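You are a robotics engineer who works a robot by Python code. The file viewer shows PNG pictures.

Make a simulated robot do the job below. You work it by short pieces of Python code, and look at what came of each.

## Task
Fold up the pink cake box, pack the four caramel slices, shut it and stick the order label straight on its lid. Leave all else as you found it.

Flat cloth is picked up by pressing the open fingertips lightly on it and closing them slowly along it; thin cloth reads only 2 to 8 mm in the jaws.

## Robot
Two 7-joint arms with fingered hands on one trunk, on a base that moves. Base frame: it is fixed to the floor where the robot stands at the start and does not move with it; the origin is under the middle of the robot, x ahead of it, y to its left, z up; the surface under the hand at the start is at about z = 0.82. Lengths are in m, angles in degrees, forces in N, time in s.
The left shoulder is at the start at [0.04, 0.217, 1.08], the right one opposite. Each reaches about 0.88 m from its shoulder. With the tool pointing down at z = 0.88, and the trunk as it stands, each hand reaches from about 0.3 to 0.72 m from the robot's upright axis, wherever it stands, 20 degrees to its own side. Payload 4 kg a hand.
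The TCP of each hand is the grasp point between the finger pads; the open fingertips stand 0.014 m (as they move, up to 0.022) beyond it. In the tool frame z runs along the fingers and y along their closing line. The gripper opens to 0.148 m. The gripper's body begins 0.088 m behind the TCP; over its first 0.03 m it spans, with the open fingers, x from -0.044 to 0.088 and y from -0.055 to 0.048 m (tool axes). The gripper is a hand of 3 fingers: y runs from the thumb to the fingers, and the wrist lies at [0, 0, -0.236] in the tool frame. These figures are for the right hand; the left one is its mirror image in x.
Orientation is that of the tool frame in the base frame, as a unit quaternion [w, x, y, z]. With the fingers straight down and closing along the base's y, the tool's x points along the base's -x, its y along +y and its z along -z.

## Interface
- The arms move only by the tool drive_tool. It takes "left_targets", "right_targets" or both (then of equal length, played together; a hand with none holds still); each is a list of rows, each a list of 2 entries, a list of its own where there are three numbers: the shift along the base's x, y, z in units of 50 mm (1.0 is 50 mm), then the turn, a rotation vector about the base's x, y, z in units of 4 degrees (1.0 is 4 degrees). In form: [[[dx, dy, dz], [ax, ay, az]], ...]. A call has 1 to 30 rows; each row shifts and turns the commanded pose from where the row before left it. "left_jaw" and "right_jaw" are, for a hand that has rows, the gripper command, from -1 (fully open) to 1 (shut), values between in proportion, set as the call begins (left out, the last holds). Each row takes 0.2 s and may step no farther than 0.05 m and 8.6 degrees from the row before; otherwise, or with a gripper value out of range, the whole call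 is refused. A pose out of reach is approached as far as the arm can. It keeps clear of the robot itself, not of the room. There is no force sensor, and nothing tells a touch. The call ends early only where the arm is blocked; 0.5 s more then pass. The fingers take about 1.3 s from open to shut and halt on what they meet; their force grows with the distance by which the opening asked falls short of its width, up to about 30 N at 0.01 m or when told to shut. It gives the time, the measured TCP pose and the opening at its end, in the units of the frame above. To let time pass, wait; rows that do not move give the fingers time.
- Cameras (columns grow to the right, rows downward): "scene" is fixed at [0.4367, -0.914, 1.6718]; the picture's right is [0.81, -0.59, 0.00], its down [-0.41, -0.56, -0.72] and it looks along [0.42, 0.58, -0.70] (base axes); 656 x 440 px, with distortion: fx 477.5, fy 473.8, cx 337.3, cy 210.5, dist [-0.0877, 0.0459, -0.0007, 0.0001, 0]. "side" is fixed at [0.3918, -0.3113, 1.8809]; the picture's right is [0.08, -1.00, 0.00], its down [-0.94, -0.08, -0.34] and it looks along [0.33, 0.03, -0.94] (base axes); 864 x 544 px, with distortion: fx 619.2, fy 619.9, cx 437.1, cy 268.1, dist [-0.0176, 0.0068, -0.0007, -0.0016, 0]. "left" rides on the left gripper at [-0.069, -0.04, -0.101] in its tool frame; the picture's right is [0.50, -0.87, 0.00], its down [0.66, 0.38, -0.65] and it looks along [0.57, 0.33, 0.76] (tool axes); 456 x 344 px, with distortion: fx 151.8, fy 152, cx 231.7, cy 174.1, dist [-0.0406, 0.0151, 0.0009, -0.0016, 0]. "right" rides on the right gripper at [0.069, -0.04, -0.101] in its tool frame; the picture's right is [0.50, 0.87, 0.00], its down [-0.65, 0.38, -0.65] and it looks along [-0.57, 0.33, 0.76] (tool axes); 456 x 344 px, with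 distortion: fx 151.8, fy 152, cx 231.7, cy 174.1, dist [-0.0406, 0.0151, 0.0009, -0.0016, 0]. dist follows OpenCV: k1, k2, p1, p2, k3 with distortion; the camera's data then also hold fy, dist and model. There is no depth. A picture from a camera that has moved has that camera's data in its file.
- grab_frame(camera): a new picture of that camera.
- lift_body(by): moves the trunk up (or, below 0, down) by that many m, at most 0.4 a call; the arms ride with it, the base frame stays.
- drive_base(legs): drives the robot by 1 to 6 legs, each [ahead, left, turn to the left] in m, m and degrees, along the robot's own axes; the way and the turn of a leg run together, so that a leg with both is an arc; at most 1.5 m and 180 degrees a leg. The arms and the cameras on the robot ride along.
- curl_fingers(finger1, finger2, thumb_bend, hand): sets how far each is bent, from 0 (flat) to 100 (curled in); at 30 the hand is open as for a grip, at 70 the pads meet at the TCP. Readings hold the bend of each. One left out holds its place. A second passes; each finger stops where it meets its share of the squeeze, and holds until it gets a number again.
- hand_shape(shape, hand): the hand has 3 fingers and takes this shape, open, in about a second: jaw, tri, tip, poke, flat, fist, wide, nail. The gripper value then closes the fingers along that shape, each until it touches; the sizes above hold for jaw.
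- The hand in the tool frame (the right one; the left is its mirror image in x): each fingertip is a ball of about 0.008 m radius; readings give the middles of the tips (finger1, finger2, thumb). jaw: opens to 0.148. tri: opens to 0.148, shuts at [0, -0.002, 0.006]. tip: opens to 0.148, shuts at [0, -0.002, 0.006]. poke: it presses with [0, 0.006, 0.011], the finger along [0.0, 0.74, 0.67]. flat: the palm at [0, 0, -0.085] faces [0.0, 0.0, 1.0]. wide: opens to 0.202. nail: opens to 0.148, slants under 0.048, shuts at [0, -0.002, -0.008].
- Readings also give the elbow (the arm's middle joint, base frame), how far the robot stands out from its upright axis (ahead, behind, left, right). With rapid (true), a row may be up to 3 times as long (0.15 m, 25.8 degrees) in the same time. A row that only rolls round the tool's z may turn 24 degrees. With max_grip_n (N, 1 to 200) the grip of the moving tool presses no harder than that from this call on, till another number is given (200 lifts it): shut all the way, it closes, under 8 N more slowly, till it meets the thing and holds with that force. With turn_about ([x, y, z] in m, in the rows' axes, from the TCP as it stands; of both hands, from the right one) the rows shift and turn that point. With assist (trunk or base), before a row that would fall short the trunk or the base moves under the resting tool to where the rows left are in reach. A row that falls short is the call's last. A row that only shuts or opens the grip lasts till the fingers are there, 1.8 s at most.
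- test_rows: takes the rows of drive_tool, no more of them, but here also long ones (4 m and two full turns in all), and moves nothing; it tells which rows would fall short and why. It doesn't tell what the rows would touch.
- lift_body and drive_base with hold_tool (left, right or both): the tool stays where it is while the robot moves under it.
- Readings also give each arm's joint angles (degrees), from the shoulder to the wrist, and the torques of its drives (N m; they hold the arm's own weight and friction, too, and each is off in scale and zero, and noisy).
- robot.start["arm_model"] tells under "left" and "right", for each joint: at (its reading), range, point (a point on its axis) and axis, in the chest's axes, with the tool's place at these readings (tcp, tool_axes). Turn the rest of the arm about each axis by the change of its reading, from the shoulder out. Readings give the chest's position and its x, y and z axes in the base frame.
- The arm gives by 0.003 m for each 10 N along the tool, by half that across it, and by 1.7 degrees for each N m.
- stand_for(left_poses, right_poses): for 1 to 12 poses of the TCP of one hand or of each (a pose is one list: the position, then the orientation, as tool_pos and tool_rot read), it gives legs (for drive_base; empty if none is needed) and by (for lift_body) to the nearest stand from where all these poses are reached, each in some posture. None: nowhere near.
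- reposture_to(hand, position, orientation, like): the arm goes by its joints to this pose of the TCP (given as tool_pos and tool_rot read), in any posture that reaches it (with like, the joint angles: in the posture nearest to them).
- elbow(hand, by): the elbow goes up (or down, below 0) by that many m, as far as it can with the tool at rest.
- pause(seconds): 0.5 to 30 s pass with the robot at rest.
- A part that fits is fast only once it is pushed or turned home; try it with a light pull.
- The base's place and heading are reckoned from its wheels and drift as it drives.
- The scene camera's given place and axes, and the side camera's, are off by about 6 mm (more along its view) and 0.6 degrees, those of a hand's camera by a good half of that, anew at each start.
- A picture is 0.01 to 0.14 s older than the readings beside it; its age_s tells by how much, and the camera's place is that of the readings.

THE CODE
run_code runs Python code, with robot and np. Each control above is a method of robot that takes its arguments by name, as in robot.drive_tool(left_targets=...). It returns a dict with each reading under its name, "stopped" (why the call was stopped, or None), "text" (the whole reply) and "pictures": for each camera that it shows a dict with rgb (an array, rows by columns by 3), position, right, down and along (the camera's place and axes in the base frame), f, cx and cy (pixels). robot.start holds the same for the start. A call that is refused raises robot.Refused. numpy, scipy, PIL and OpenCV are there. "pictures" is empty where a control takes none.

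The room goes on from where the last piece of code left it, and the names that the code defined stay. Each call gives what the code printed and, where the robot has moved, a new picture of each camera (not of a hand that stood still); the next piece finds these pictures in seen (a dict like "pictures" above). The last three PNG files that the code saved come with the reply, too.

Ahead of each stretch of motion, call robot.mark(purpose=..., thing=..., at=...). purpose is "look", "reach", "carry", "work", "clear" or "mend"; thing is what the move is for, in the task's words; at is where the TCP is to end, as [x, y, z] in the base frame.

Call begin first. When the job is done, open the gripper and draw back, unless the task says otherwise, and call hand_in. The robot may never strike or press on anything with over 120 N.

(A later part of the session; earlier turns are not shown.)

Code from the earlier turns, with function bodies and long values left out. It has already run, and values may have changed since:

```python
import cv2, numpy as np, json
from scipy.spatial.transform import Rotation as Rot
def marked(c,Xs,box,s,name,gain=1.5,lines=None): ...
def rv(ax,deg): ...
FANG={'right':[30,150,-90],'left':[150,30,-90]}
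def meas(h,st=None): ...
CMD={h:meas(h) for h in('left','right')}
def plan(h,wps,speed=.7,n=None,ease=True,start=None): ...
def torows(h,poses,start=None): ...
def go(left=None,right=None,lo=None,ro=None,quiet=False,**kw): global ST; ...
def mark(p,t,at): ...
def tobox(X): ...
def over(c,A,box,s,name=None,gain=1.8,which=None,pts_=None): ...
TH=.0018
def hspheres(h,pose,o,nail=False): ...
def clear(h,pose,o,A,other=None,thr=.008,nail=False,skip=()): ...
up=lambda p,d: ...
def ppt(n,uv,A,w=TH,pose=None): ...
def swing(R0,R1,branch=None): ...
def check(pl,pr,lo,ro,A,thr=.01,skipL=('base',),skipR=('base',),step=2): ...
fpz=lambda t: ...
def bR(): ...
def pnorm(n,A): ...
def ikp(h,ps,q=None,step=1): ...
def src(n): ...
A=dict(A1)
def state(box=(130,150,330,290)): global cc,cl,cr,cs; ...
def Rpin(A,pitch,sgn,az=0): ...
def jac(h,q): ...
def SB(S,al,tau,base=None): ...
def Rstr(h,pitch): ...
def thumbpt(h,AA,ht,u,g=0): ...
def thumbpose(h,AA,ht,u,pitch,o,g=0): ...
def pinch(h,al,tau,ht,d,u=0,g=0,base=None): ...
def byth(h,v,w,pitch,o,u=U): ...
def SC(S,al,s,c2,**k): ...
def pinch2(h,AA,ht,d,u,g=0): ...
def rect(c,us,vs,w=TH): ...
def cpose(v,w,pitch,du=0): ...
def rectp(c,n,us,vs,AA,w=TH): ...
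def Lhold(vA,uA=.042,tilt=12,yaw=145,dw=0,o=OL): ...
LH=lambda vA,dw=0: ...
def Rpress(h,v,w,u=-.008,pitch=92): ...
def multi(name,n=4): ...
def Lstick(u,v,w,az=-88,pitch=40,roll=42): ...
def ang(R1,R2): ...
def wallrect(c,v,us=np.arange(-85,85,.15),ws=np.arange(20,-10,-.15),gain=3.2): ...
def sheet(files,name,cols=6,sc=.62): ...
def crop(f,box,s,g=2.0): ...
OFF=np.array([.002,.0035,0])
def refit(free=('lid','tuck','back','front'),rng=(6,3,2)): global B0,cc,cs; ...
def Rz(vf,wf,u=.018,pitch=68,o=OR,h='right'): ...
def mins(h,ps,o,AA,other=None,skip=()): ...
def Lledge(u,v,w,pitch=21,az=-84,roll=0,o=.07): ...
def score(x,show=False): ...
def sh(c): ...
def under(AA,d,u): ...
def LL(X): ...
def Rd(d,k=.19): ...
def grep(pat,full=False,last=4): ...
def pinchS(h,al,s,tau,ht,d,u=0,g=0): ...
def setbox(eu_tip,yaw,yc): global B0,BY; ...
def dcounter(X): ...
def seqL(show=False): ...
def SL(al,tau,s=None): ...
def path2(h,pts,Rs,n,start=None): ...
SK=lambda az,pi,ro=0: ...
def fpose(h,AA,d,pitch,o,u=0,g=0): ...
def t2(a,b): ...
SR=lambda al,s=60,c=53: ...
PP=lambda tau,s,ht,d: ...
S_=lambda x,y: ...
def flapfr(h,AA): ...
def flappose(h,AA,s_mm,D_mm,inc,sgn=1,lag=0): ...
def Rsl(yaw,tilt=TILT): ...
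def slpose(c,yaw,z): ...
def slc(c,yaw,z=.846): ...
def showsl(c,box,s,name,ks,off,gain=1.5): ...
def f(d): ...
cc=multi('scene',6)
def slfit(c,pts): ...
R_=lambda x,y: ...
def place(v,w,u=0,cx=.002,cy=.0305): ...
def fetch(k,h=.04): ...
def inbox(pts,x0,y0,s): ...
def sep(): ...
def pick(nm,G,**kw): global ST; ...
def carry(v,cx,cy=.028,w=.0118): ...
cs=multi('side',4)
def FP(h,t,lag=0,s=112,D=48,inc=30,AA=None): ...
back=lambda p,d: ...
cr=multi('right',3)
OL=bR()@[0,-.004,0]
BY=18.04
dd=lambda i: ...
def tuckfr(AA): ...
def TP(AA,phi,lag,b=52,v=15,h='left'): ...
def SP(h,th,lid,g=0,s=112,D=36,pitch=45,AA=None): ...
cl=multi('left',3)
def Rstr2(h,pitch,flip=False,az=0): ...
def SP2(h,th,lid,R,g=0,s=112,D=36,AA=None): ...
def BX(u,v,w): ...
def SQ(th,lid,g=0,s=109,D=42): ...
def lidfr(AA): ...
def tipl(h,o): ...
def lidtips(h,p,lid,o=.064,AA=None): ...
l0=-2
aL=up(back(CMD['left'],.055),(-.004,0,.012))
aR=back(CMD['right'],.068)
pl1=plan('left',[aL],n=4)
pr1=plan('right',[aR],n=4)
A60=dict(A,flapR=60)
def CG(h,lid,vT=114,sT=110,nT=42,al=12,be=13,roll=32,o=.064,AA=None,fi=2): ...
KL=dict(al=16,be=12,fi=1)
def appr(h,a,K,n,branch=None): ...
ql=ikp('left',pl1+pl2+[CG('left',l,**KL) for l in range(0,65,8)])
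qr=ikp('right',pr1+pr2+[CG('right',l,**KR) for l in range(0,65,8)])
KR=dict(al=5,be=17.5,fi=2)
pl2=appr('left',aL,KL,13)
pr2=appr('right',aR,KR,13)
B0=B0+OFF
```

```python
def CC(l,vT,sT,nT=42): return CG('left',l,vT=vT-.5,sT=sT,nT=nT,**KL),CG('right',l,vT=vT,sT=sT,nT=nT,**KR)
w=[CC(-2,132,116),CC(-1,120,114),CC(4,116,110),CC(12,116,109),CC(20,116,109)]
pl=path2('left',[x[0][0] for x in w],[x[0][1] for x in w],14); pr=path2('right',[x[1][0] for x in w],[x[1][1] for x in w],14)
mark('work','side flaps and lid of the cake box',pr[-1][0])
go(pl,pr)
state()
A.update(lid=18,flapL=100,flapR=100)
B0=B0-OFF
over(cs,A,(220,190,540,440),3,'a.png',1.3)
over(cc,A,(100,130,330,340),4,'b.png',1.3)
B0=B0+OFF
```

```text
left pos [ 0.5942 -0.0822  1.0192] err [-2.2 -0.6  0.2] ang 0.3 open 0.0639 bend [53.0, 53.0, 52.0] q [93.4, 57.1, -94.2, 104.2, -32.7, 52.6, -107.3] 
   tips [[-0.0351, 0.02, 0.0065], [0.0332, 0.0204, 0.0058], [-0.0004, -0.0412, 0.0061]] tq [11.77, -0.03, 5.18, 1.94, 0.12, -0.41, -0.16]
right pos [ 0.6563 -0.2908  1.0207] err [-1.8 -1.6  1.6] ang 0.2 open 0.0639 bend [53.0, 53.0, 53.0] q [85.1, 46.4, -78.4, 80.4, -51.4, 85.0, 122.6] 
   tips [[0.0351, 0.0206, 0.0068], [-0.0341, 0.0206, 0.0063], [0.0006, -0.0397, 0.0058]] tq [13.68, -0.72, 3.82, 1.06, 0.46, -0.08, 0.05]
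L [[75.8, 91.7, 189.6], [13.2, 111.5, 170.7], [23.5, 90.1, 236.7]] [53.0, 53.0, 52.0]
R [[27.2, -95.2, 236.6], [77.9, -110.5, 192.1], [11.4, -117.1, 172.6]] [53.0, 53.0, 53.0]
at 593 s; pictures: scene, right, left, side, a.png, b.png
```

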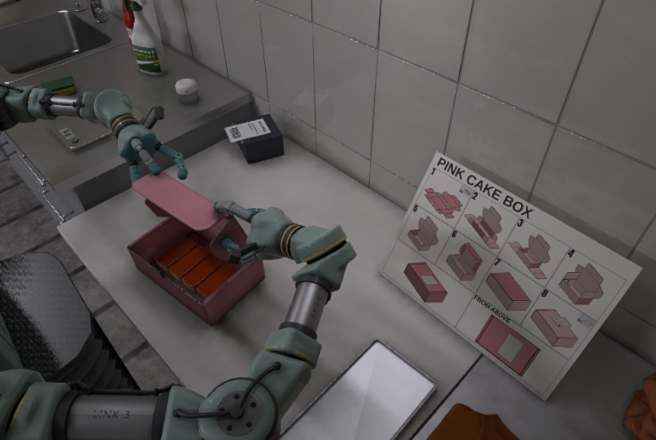

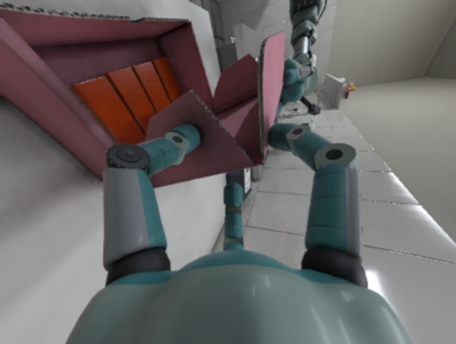

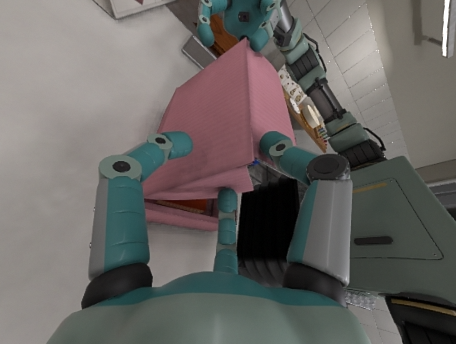

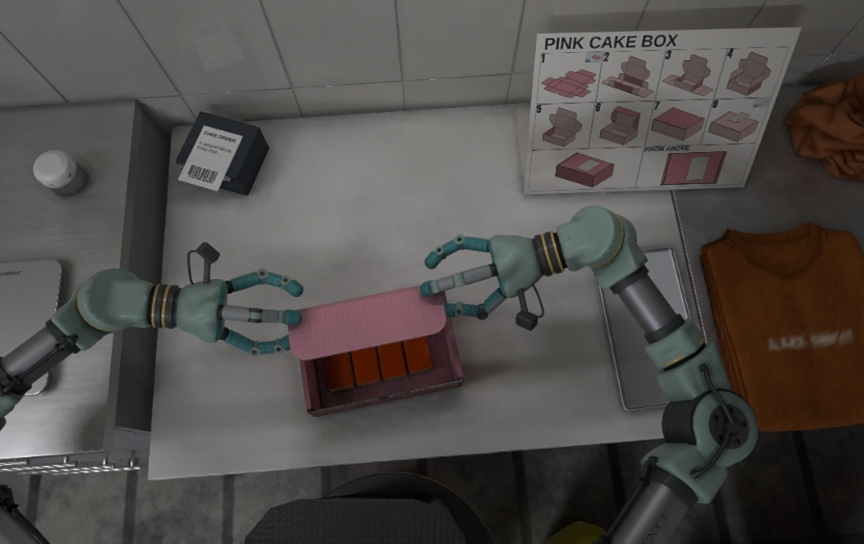

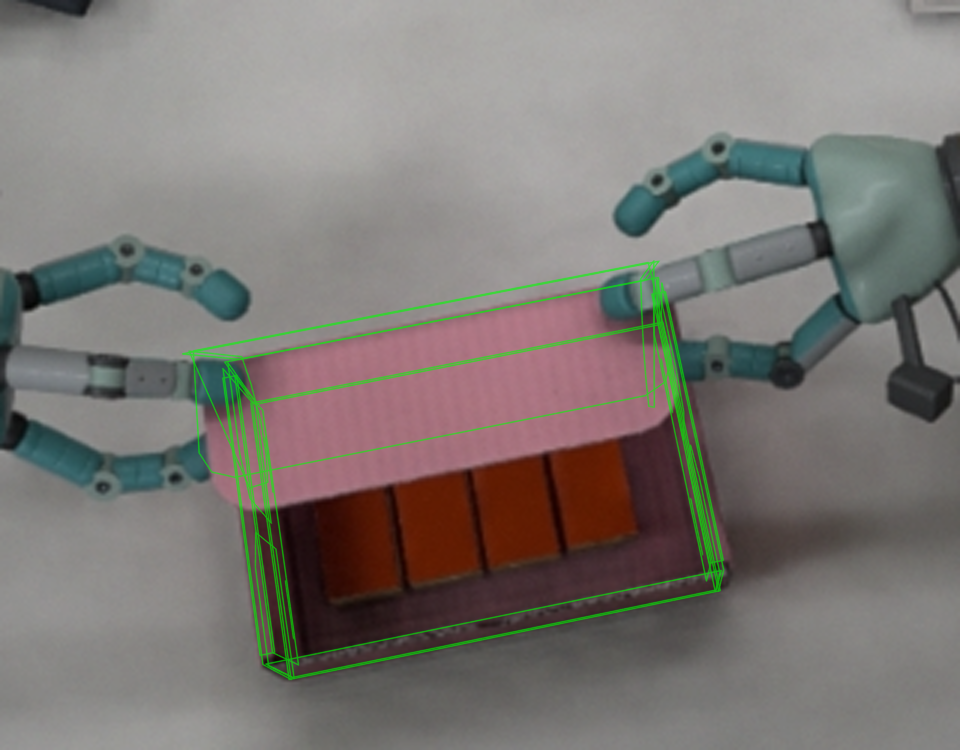

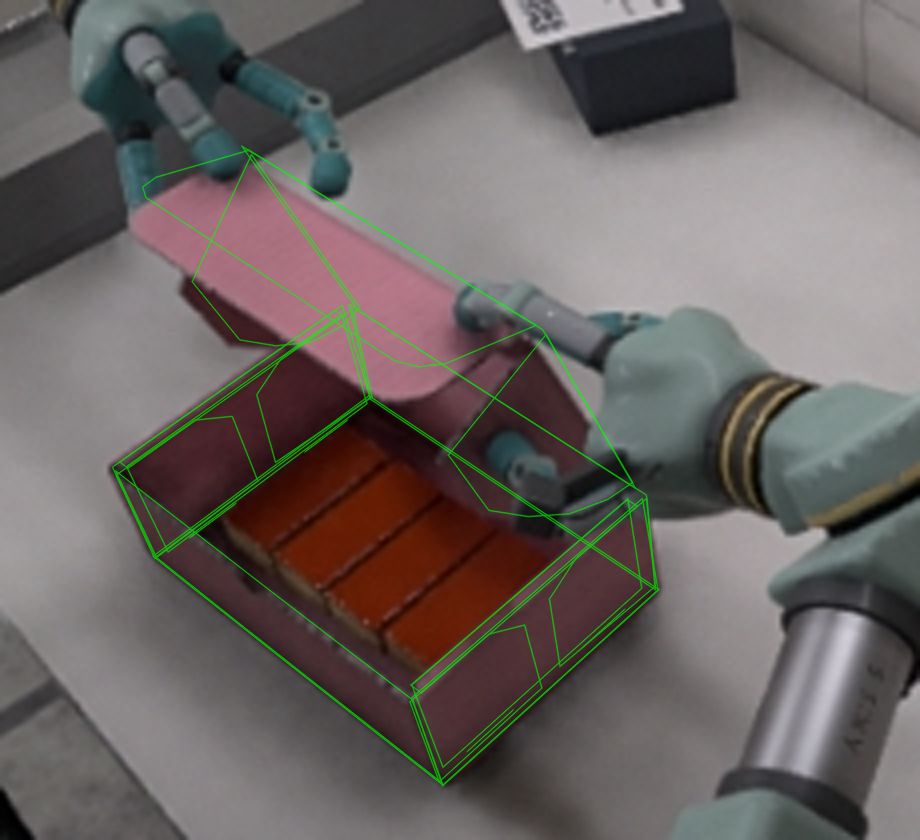

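```python
w=[CC(l,116,s) for l,s in((30,109.5),(40,110),(50,110.5),(58,111))]
pl=path2('left',[x[0][0] for x in w],[x[0][1] for x in w],11); pr=path2('right',[x[1][0] for x in w],[x[1][1] for x in w],11)
mark('work','cake box lid',pr[-1][0])
go(pl,pr)
state()
A.update(lid=60,tuck=70)
B0=B0-OFF
over(cs,A,(220,220,540,460),3,'a.png',1.3)
over(cc,A,(90,150,320,340),4,'b.png',1.3)
B0=B0+OFF
```

```text
left pos [ 0.5287 -0.1024  0.9677] err [-3.  -1.8  0.9] ang 0.2 open 0.0619 bend [53.0, 53.0, 54.0] q [94.8, 65.7, -103.4, 130.7, -52.7, 19.7, -111.1] 
   tips [[-0.0351, 0.02, 0.0065], [0.0332, 0.0204, 0.0058], [-0.0004, -0.0392, 0.0063]] tq [9.68, 0.8, 5.58, 1.87, 0.32, -0.38, -0.11]
right pos [ 0.5916 -0.3102  0.9684] err [-1.5 -2.   1. ] ang 0.4 open 0.0646 bend [53.0, 53.0, 52.0] q [67.1, 61.7, -68.9, 107.1, -47.5, 58.0, 95.2] 
   tips [[0.034, 0.0188, 0.005], [-0.0341, 0.0206, 0.0063], [0.0004, -0.0393, 0.005]] tq [10.33, 2.65, 4.41, 1.73, 0.67, -0.02, 0.09]
L [[5.8, 90.8, 163.5], [-32.0, 110.5, 110.1], [-62.7, 89.4, 167.5]] [53.0, 53.0, 54.0]
R [[-58.8, -97.8, 168.3], [8.0, -111.0, 165.9], [-32.2, -118.2, 110.1]] [53.0, 53.0, 52.0]
at 596 s; pictures: scene, right, left, side, a.png, b.png
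```

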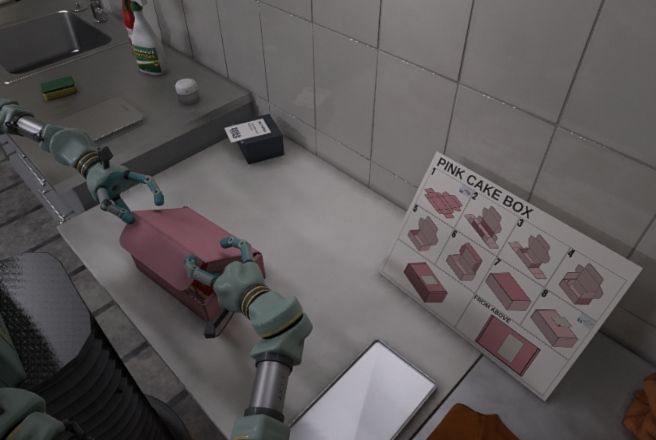

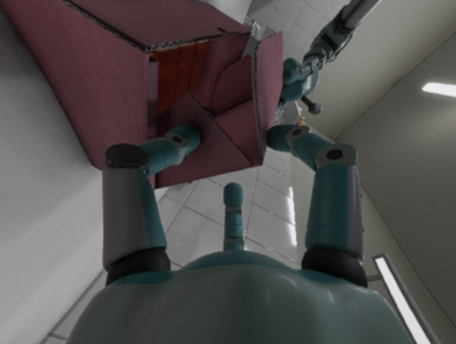

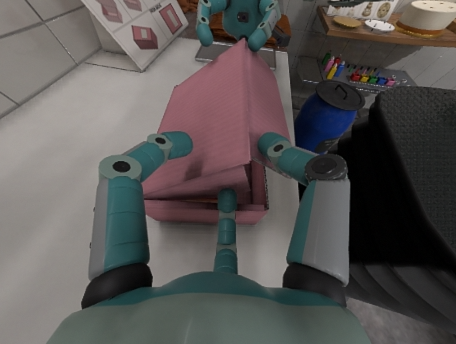

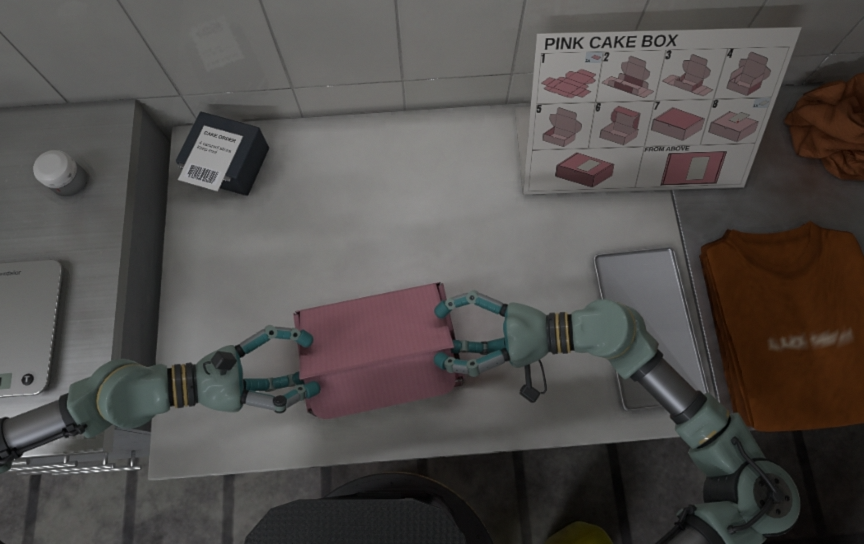

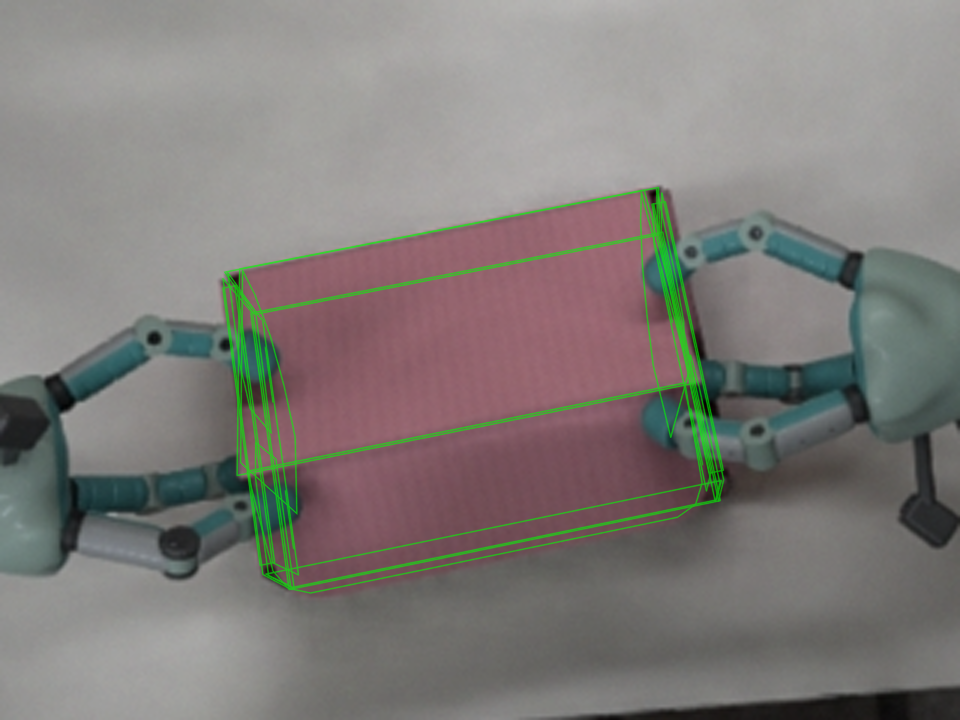

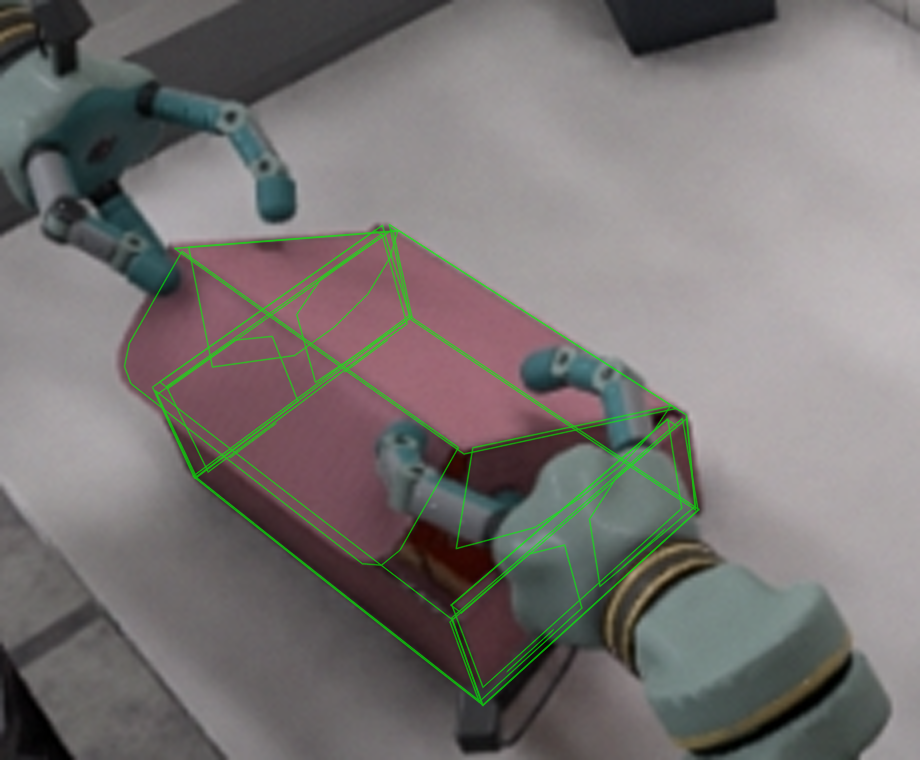

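```python
A.update(lid=59,tuck=68)
marked(cr,None,(60,0,330,200),4,'a.png',1.7); marked(cl,None,(120,60,330,250),5,'b.png',1.5)
print(lidtips('left',meas('left'),59),lidtips('right',meas('right'),59))
```

```text
[[113.9 -25.3  95.4]
 [115.   41.2 114.7]
 [173.3  10.3  93.7]] [[ 170.4    6.4  -96.5]
 [ 112.7  -28.8 -111.5]
 [ 113.8   40.2 -117.5]]
at 596 s; pictures: a.png, b.png
```

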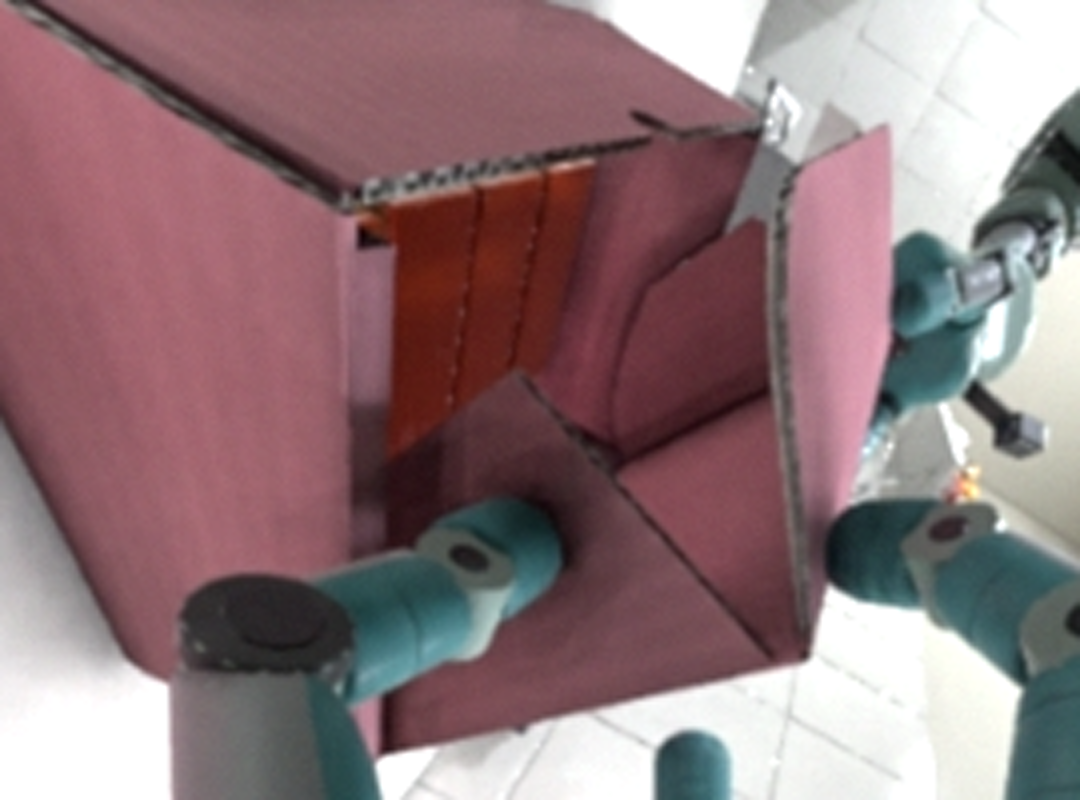

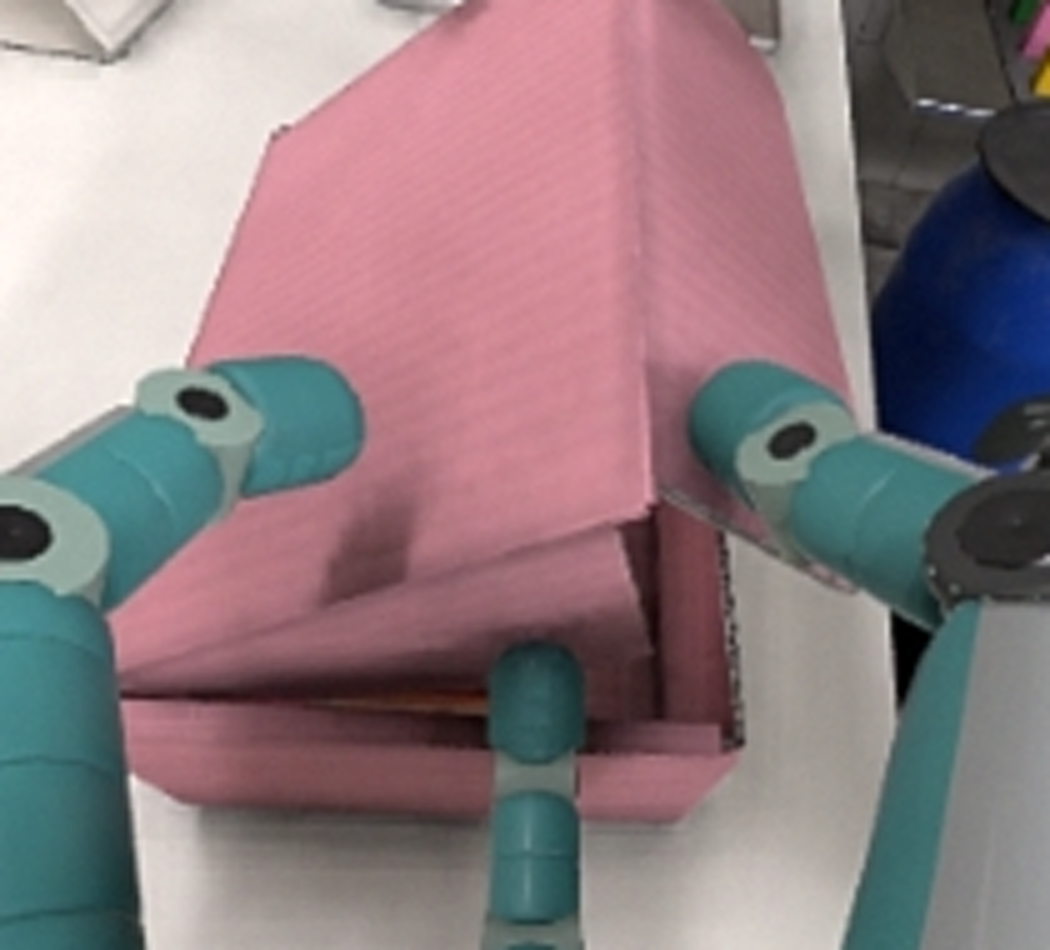

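```python
from scipy.optimize import brentq
ROLE={'left':dict(U=2,L=0,T=1),'right':dict(U=0,L=1,T=2)}
def tri_pose(h,U,nL,vL,vT,lid,o=.064):
    """U=(s,n,v) of upper tip in the lid frame (mm, v outward)"""
    sg=1 if h=='left' else -1; H,S,N=lidfr(dict(A,lid=lid)); V=bR()[:,1]*sg; a=(8+o*500)*3**.5
    U=np.array(U,float); L=np.array([U[0]-np.sqrt(a*a-(U[1]-nL)**2-(U[2]-vL)**2),nL,vL])
    M=(U+L)/2; d=(U-L)/a; e1=np.array([-d[1],d[0],0]); e1/=np.linalg.norm(e1); e2=np.cross(d,e1); e2*=np.sign(e2[2]); hh=a*3**.5/2
    sn=(vT-M[2])/hh/e2[2]; T=M+hh*(np.sqrt(1-sn*sn)*e1+sn*e2)
    W=H+np.array([U,L,T])@np.array([S,N,V])/1000.; r=ROLE[h]; P=tipl(h,o)[[r['U'],r['L'],r['T']]]
    R=Rot.align_vectors(W-W.mean(0),P-P.mean(0))[0].as_matrix()
    return (W.mean(0)-R@P.mean(0)+(OL if h=='left' else 0),R)
def Utuck(phi,b,v=94,g=0):
    p=np.radians(phi); k=9.3+g; return (153.5+b*np.cos(p)+k*np.sin(p),b*np.sin(p)-k*np.cos(p),v)
print(Utuck(68,16))
def TG(lid,phi,b,gL,vT,vL=97,vU=93,g=0): return tuple(tri_pose(h,Utuck(phi,b,vU,g),-9.3-gL,vL,vT,lid) for h in('left','right'))
W=[(59.5,75,20,9,125,100),(60,84,26,3,133,98),(60.5,96,32,0,138,97),(61,108,37,-1,140,96)]
W2=[(67,108,36,-1.5,140,96),(75,106,34,-1.5,140,96)]
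ws=[TG(*x) for x in W+W2]
for x,(L,Rr) in zip(W+W2,ws):
    AA=dict(A,lid=x[0],tuck=x[1],flapL=88,flapR=88)
    print(x,lidtips('right',Rr,x[0]).tolist(),'\n  L',clear('left',(L[0]-OL,L[1]),.064,AA,None,.008),'\n  R',clear('right',Rr,.064,AA,None,.008))
    print('  tuck tip',(tobox(ppt('tuck',[(381,0)],AA,TH/2))*1000).round(0))
pl=path2('left',[x[0][0] for x in ws[:4]],[x[0][1] for x in ws[:4]],13); pr=path2('right',[x[1][0] for x in ws[:4]],[x[1][1] for x in ws[:4]],13)
print(ikp('left',pl+[w[0] for w in ws[4:]])[::3]); print(ikp('right',pr+[w[1] for w in ws[4:]])[::3])
print(robot.test_rows(left_targets=torows('left',pl+[w[0] for w in ws[4:]]),right_targets=torows('right',pr+[w[1] for w in ws[4:]]))['text'])
```

```text
(np.float64(168.11651534212572), np.float64(11.351100354300618), 94)
(59.5, 75, 20, 9, 125, 100) [[167.7, 16.9, -93.0], [108.4, -18.3, -100.0], [113.6, 46.1, -125.0]] 
  L tuck:f2d 1 | flapL:f1d 3 
  R tuck:f0d 1 | flapR:f2d 3
  tuck tip [-96.  -0. 117.]
(60, 84, 26, 3, 133, 98) [[165.5, 24.9, -93.0], [107.2, -12.3, -98.0], [113.5, 47.2, -133.0]] 
  L lid:f0d 3 | tuck:f2d 1 
  R lid:f1d 3 | tuck:f0d 1
  tuck tip [-88.  -0. 108.]
(60.5, 96, 32, 0, 138, 97) [[159.4, 32.8, -93.0], [104.5, -9.3, -97.0], [108.5, 46.4, -138.0]] 
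  L lid:f0d 0 | tuck:f2d 1 | flapL:f0d 8 
  R lid:f1d 0 | tuck:f0d 1 | flapR:f1d 8
  tuck tip [-76.  -0.  98.]
(61, 108, 37, -1, 140, 96) [[150.9, 38.1, -93.0], [99.5, -8.3, -96.0], [100.5, 45.2, -140.0]] 
  L lid:f0d -1 | tuck:f2d 1 | flapL:f0d 8 
  R lid:f1d -1 | tuck:f0d 1 | flapR:f1d 8
  tuck tip [-62.  -0.  91.]
(67, 108, 36, -1.5, 140, 96) [[151.2, 37.1, -93.0], [98.6, -7.8, -96.0], [101.0, 45.7, -140.0]] 
  L lid:f0d -1 | tuck:f2d 1 | flapL:f0d 8 
  R lid:f1d -1 | tuck:f0d 1 | flapR:f1d 8
  tuck tip [-63.   0.  76.]
(75, 106, 34, -1.5, 140, 96) [[153.1, 35.2, -93.0], [98.9, -7.8, -96.0], [103.2, 45.5, -140.0]] 
  L lid:f0d -1 | tuck:f2d 1 | flapL:f0d 8 
  R lid:f1d -1 | tuck:f0d 1 | flapR:f1d 8
  tuck tip [-63.   0.  56.]
[(array([  98.,   65., -107.,  130.,  -55.,   19., -107.]), np.float64(0.0)), (array([ 116.,   60., -125.,  133.,  -69.,   15.,  -86.]), np.float64(0.0001)), (array([ 125.,   54., -131.,  133.,  -73.,   20.,  -80.]), np.float64(0.0)), (array([ 133.,   47., -140.,  134.,  -85.,   18.,  -68.]), np.float64(0.0001)), (array([ 136.,   43., -142.,  136., -104.,   18.,  -50.]), np.float64(0.0001))]
[(array([ 69.,  60., -70., 105., -50.,  61.,  95.]), np.float64(0.0)), (array([ 77.,  58., -75., 103., -59.,  70.,  98.]), np.float64(0.0)), (array([ 84.,  55., -80., 103., -68.,  76., 102.]), np.float64(0.0)), (array([ 89.,  55., -82., 108., -78.,  75., 106.]), np.float64(0.0)), (array([ 90.,  55., -84., 111., -83.,  72., 109.]), np.float64(0.0))]
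left hand would fall short: row 15 (row 15: joint 4 at its end (1 is at the shoulder); short by 0.005 m and 2.0 degrees; the last pose is in reach with the trunk moved by -0.1 m; with assist the robot looks for a place from which the rows are in reach)
left fingertips at the last pose, as now bent (base frame): [[0.553, -0.107, 0.936], [0.521, -0.071, 0.887], [0.492, -0.127, 0.912]]
right fingertips at the last pose, as now bent (base frame): [[0.544, -0.304, 0.914], [0.606, -0.287, 0.937], [0.599, -0.336, 0.889]]
at 596 s; pictures: scene, side
```

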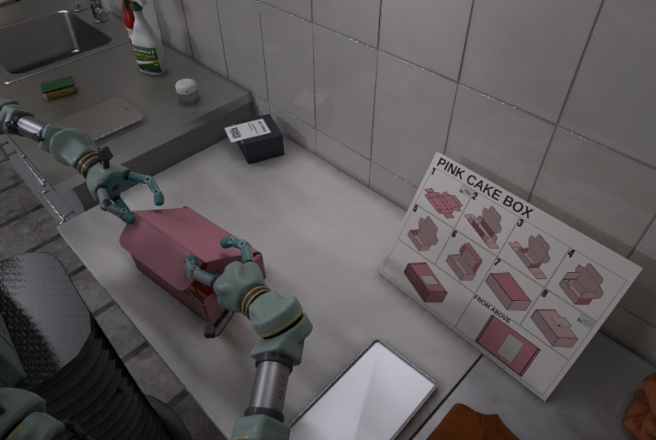

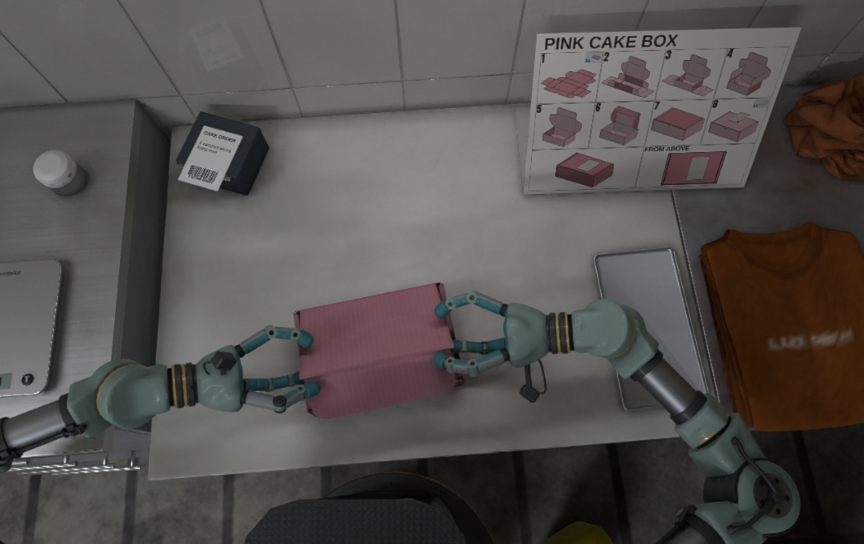

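```python
def pose3(h,idx,W,o=.064):
    P=tipl(h,o)[idx]; W=np.array(W); R=Rot.align_vectors(W-W.mean(0),P-P.mean(0))[0].as_matrix()
    return (W.mean(0)-R@P.mean(0)+(OL if h=='left' else 0),R)
gam=np.radians(14); uw=80+58*np.cos(np.radians(A['back']))+9.6
BK=pose3('left',[2,1,0],[BX(uw,-60,58),BX(uw,9.3,58),BX(uw+60*np.cos(gam),-25.35,58-60*np.sin(gam))])
print('z',BK[1][:,2]@bR(),swing(CMD['left'][1],BK[1])[1:])
AA=dict(A,flapL=88,flapR=88,tuck=60)
print(clear('left',(BK[0]-OL,BK[1]),.064,AA,None,.015))
Rf,d,aa=swing(CMD['left'][1],BK[1])
print(tobox(CMD['left'][0]-OL),tobox(BK[0]-OL))
pts_=[up(CMD['left'],(.002,.014,.006))[0],BX(-5,138,188)+OL,BX(85,85,188)+OL,up(BK,(.016,.022,.06))[0],BK[0]]
pl=path2('left',pts_,[Rf(.04),Rf(.25),Rf(.62),Rf(.92),BK[1]],22)
def RG(lid,phi,b,gL,vT,vL=97,vU=93,g=0): return tri_pose('right',Utuck(phi,b,vU,g),-9.3-gL,vL,vT,lid)
w=[RG(59,63,22,10,127,104),RG(59,59,32,3,133,99),RG(59.5,59,40,0,138,97)]
pr=path2('right',[x[0] for x in w],[x[1] for x in w],10)
check([(p-OL,R) for p,R in pl],pr,.064,.064,AA,thr=.008,step=1)
w2=[RG(60,76,40,0,139),RG(60.5,93,39,-.5,140),RG(61,108,38,-1,140,96)]
pr2=path2('right',[x[0] for x in w2],[x[1] for x in w2],9,start=pr[-1])
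w3=[RG(68,108,37,-1.5,140,96),RG(76,107,35,-1.5,140,96)]
print([clear('right',x,.064,dict(AA,lid=l,tuck=t),((BK[0]-OL,BK[1]),.064),.008) for x,l,t in zip(w2+w3,(60,60.5,61,68,76),(76,93,108,108,107))])
print(ikp('left',pl)[::3]); print(ikp('right',pr+pr2+w3)[::3])
print(robot.test_rows(left_targets=torows('left',pl),right_targets=torows('right',pr+pr2+w3+w3[-1:]))['text'])
```

```text
z [-2.41921896e-01  2.69907830e-16 -9.70295726e-01] (np.float64(-35.74416988532539), np.float64(71.04807348427718))
back:f1m -4,f1d -2,f2m -4,f2d -2 | lid:f1m -4,f1d 1,f2m -4,f2d 1
[-0.02717779  0.107752    0.14780403] [ 0.11409108 -0.02535     0.05898334]
0 L[ tuck:f2d 4 | flapL:f1d 4 ] R[ tuck:f0d 0 | flapR:f2d -4 ]
1 L[ tuck:f2d 7 ] R[ tuck:f0d -0 | flapR:f2d -1 ]
2 L[  ] R[ tuck:f0d -1 | flapR:f2d 1 ]
3 L[  ] R[ tuck:f0d -1 | flapR:f2d 4 ]
4 L[  ] R[ tuck:f0d -0 | flapR:f2d 7 ]
5 L[  ] R[ lid:f1d 6 | tuck:f0d 1 ]
6 L[  ] R[ lid:f1d 3 | tuck:f0d 1 ]
7 L[  ] R[ lid:f1d 1 | tuck:f0d 1 | flapR:f1d 8 ]
8 L[  ] R[ lid:f1d 0 | tuck:f0d 1 | flapR:f1d 7 ]
9 L[  ] R[ lid:f1d -1 | tuck:f0d 0 | flapR:f1d 7 ]
20 L[ back:f1m 6,f1d 4,f2m 7,f2d 4 | lid:f1m 6,f1d 4,f2m 7,f2d 4 ] R[ lid:f1d -1 | tuck:f0d 0 | flapR:f1d 7 ]
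21 L[ back:f1m -4,f1d -2,f2m -4,f2d -2 | lid:f1m -4,f1d 1,f2m -4,f2d 1 ] R[ lid:f1d -1 | tuck:f0d 0 | flapR:f1d 7 ]
['lid:f1d 0 | tuck:f0d 1 | flapR:f1d 8', 'lid:f1d -0 | tuck:f0d 1 | flapR:f1d 7', 'lid:f1d -1 | tuck:f0d 1 | flapR:f1d 8', 'lid:f1d -1 | tuck:f0d 1 | flapR:f1d 8', 'front:f0d 6 | lid:f1d -1 | tuck:f0d 1 | flapR:f1d 8']
[(array([  96.,   66., -103.,  129.,  -52.,   24., -112.]), np.float64(0.0)), (array([ 106.,   65., -106.,  125.,  -55.,   36., -106.]), np.float64(0.0)), (array([ 115.,   59., -109.,  118.,  -59.,   51.,  -99.]), np.float64(0.0)), (array([ 118.,   45., -112.,  101.,  -60.,   66.,  -99.]), np.float64(0.0)), (array([ 119.,   27., -117.,   79.,  -62.,   83., -103.]), np.float64(0.0)), (array([ 113.,    6., -124.,   52.,  -66.,  100., -110.]), np.float64(0.0001)), (array([ 106.,   -7., -130.,   33.,  -69.,  110., -115.]), np.float64(0.0001)), (array([ 102.,  -11., -132.,   32.,  -70.,  109., -111.]), np.float64(0.0002))]
[(array([ 69.,  60., -71., 105., -50.,  60.,  97.]), np.float64(0.0)), (array([ 79.,  59., -76., 106., -61.,  67., 104.]), np.float64(0.0)), (array([ 87.,  56., -81., 105., -70.,  78., 106.]), np.float64(0.0)), (array([ 92.,  55., -83., 109., -77.,  79., 109.]), np.float64(0.0)), (array([ 91.,  56., -82., 111., -79.,  76., 109.]), np.float64(0.0001)), (array([ 90.,  58., -82., 114., -82.,  70., 111.]), np.float64(0.0)), (array([ 90.,  55., -84., 112., -84.,  71., 109.]), np.float64(0.0001))]
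every row is in reach
left fingertips at the last pose, as now bent (base frame): [[0.739, -0.179, 0.862], [0.674, -0.162, 0.877], [0.693, -0.227, 0.877]]
right fingertips at the last pose, as now bent (base frame): [[0.545, -0.304, 0.91], [0.606, -0.288, 0.935], [0.6, -0.336, 0.886]]
at 596 s; pictures: scene, side
```

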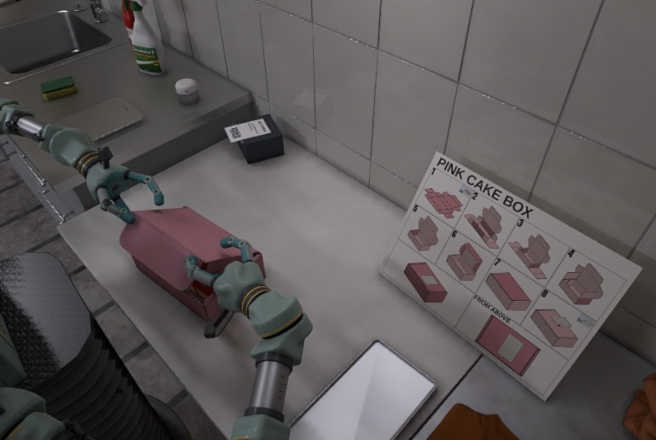

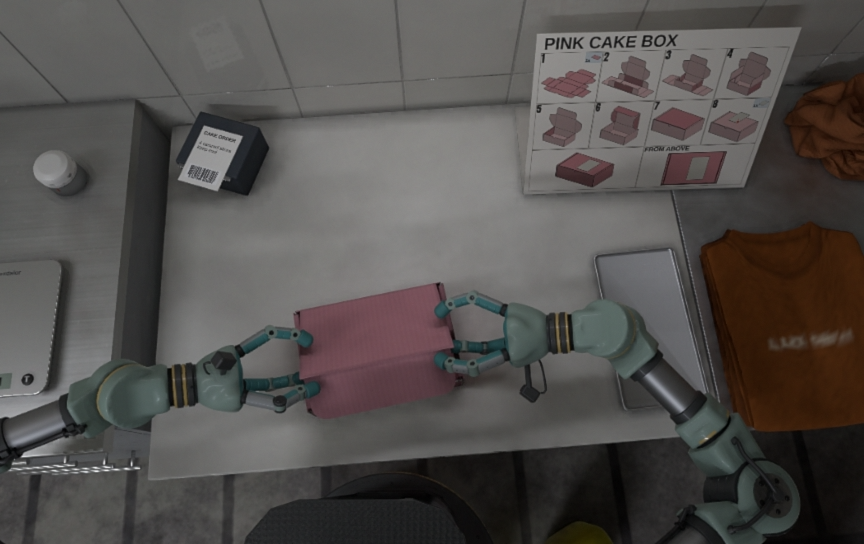

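```python
BK2=up(BK,(.006,.006,0))
s1=up(CMD['left'],(0,.003,.001)); s2=up(CMD['left'],(0,.008,.003))
pts_=[up(CMD['left'],(.004,.022,.012))[0],BX(0,138,188)+OL,BX(88,88,186)+OL,up(BK2,(.014,.022,.06))[0],BK2[0]]
pl=[s1,s2]+path2('left',pts_,[Rf(.06),Rf(.27),Rf(.62),Rf(.92),BK2[1]],20,start=s2)
check([(p-OL,R) for p,R in pl],pr,.064,.064,AA,thr=.005,step=1)
t=robot.test_rows(left_targets=torows('left',pl))['text']; print(t)
if 'every row' in t:
    mark('reach','back wall and tuck of the cake box',BK2[0])
    go(pl,pr)
state()
A.update(flapL=88,flapR=88,tuck=59)
B0=B0-OFF
over(cs,A,(220,220,540,460),3,'a.png',1.3)
over(cc,A,(90,150,320,340),4,'b.png',1.3)
B0=B0+OFF
```

```text
0 L[ tuck:f2d 2 | flapL:f1d -3 ] R[ tuck:f0d 0 | flapR:f2d -4 ]
1 L[ tuck:f2d 4 | flapL:f1d 2 ] R[ tuck:f0d -0 | flapR:f2d -1 ]
2 L[  ] R[ tuck:f0d -1 | flapR:f2d 1 ]
3 L[  ] R[ tuck:f0d -1 | flapR:f2d 4 ]
4 L[  ] R[ tuck:f0d -0 ]
5 L[  ] R[ tuck:f0d 1 ]
6 L[  ] R[ lid:f1d 3 | tuck:f0d 1 ]
7 L[  ] R[ lid:f1d 1 | tuck:f0d 1 ]
8 L[  ] R[ lid:f1d 0 | tuck:f0d 1 ]
9 L[  ] R[ lid:f1d -1 | tuck:f0d 0 ]
21 L[ back:f1m 2,f1d 4,f2m 2,f2d 4 | lid:f1m 2,f2m 2 ] R[ lid:f1d -1 | tuck:f0d 0 ]
every row is in reach
left fingertips at the last pose, as now bent (base frame): [[0.743, -0.172, 0.862], [0.678, -0.155, 0.877], [0.697, -0.22, 0.877]]
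left pos [ 0.7063 -0.1811  0.8785] err [-2.5 -0.   0.5] ang 0.2 open 0.0629 bend [53.0, 53.0, 53.0] q [103.1, -6.8, -125.7, 37.8, -76.0, 107.6, -107.3] 
   tips [[-0.0351, 0.02, 0.0065], [0.0332, 0.0204, 0.0058], [-0.0002, -0.0398, 0.0054]] tq [20.3, 2.9, 3.38, -1.82, 0.57, -0.08, -0.08]
right pos [ 0.5695 -0.3162  0.9674] err [-2.4 -0.9  2.6] ang 0.2 open 0.0637 bend [52.0, 53.0, 53.0] q [92.2, 55.8, -81.5, 110.6, -76.7, 79.1, 110.4] 
   tips [[0.0348, 0.0195, 0.0054], [-0.0351, 0.0199, 0.0057], [-0.0004, -0.039, 0.0065]] tq [11.02, -1.23, 4.1, 0.23, 0.33, -0.1, 0.04]
L [[155.4, -23.0, 43.3], [98.5, 11.6, 58.4], [97.3, -57.2, 59.1]] [53.0, 53.0, 53.0]
R [[-85.2, -94.0, 158.2], [-15.4, -97.6, 158.2], [-52.5, -137.1, 116.5]] [52.0, 53.0, 53.0]
at 602 s; pictures: scene, right, left, side, a.png, b.png
```

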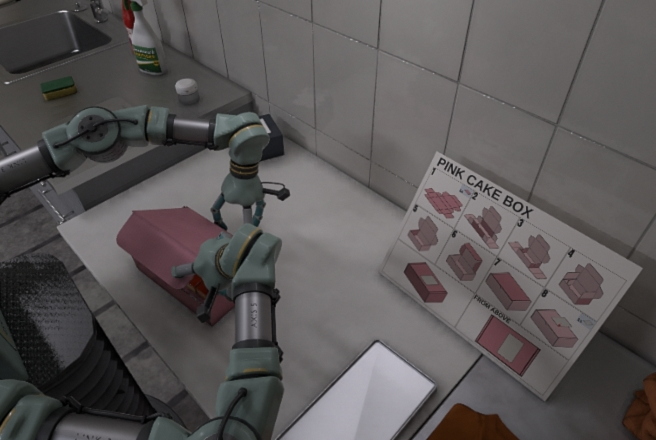

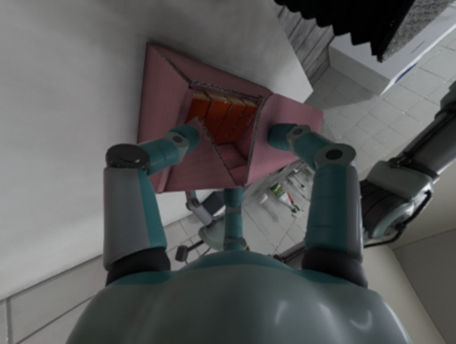

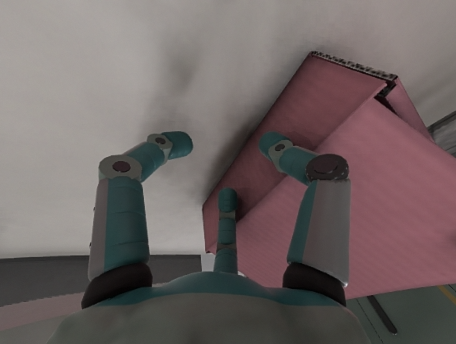

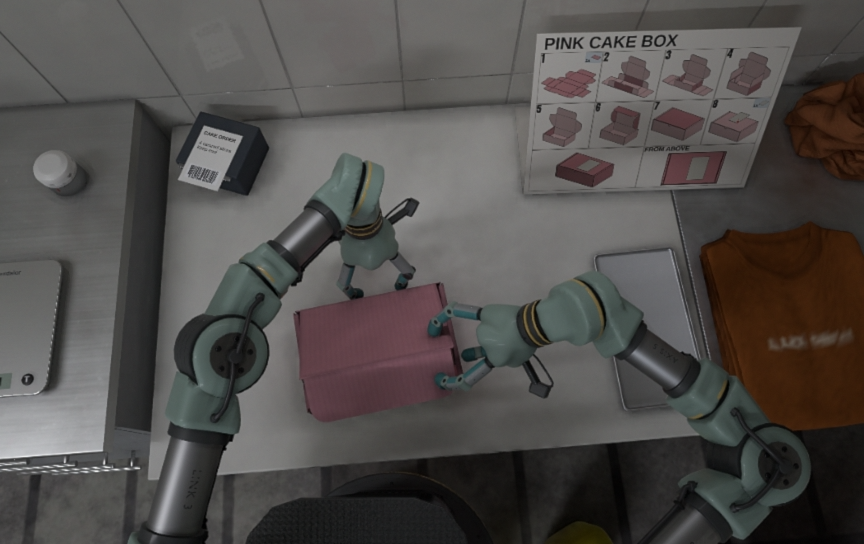

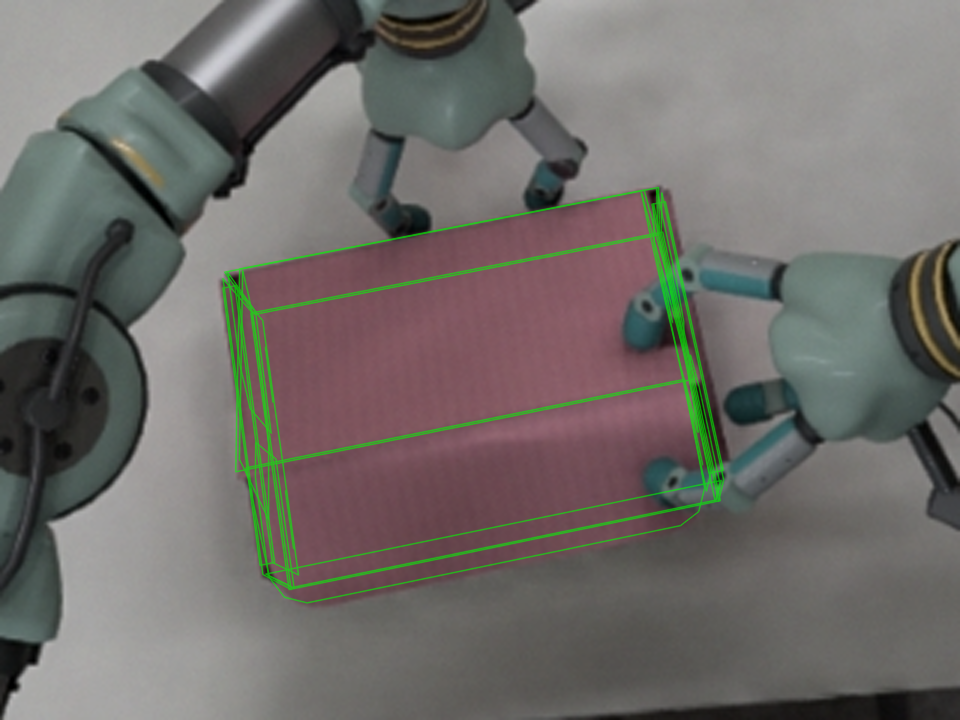

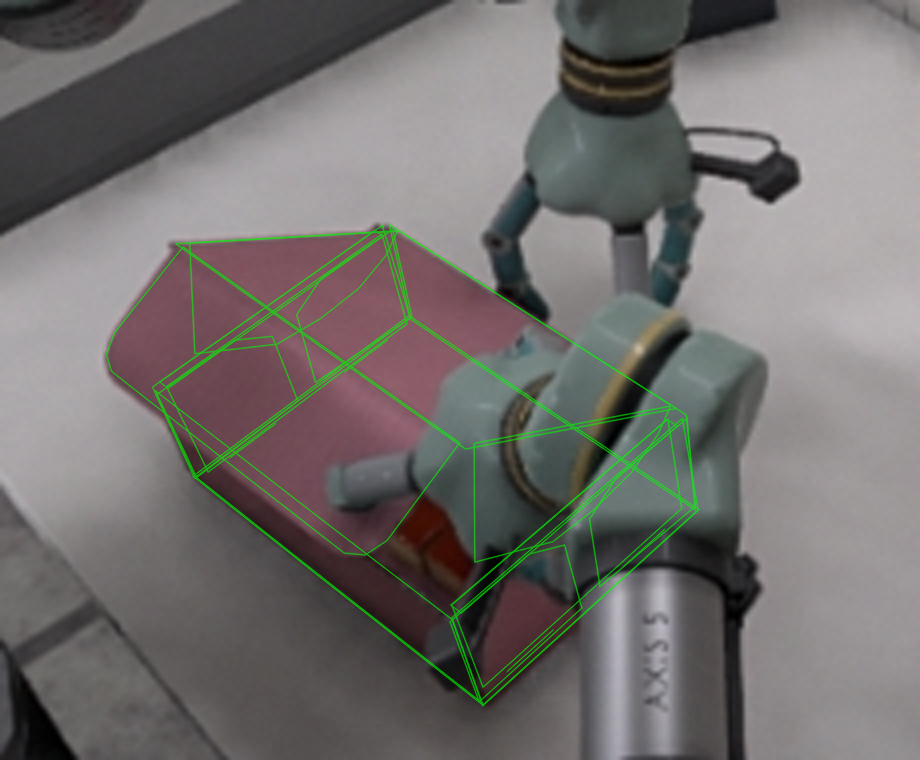

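```python
w2=[up(RG(59.5,76,40,0,139),(.002,0,0)),up(RG(60,93,39,0,140),(.004,0,0)),up(RG(60,108,38,0,140,96),(.005,0,-.001))]
pr2=path2('right',[x[0] for x in w2],[x[1] for x in w2],10)
pl=plan('left',[up(BK2,(-.002,0,0))],n=3)
mark('work','tuck of the cake box',pr2[-1][0])
go(pl,pr2)
state()
A.update(lid=60.5,tuck=104)
B0=B0-OFF
over(cs,A,(220,220,540,460),3,'a.png',1.3)
over(cc,A,(90,150,320,340),4,'b.png',1.3)
B0=B0+OFF
over(cr,A,(60,0,380,240),3,'c.png',1.6,which=['front','tuck','lid','sideR'])
```

```text
left pos [ 0.7046 -0.1834  0.8771] err [-2.3 -1.8 -0.9] ang 0.3 open 0.0629 bend [53.0, 53.0, 53.0] q [103.2, -6.6, -125.5, 38.5, -75.9, 107.3, -106.8] 
   tips [[-0.0351, 0.02, 0.0065], [0.0332, 0.0211, 0.0058], [-0.0002, -0.0398, 0.0054]] tq [18.9, 1.31, 3.62, -0.97, 0.94, 0.45, -0.02]
right pos [ 0.5955 -0.3099  0.9466] err [-1.9 -2.1  2.1] ang 0.2 open 0.0648 bend [52.0, 53.0, 53.0] q [90.6, 55.3, -82.2, 112.4, -84.1, 72.1, 109.6] 
   tips [[0.037, 0.02, 0.006], [-0.0351, 0.0199, 0.0057], [-0.0004, -0.039, 0.0065]] tq [11.3, -1.0, 3.84, -0.77, -0.34, -0.58, 0.1]
L [[153.1, -24.8, 41.9], [96.5, 10.5, 56.8], [95.0, -58.9, 57.8]] [53.0, 53.0, 53.0]
R [[-62.0, -94.4, 129.3], [8.8, -97.7, 142.8], [-19.8, -140.3, 97.6]] [52.0, 53.0, 53.0]
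at 604 s; pictures: scene, right, side, a.png, b.png, c.png
```

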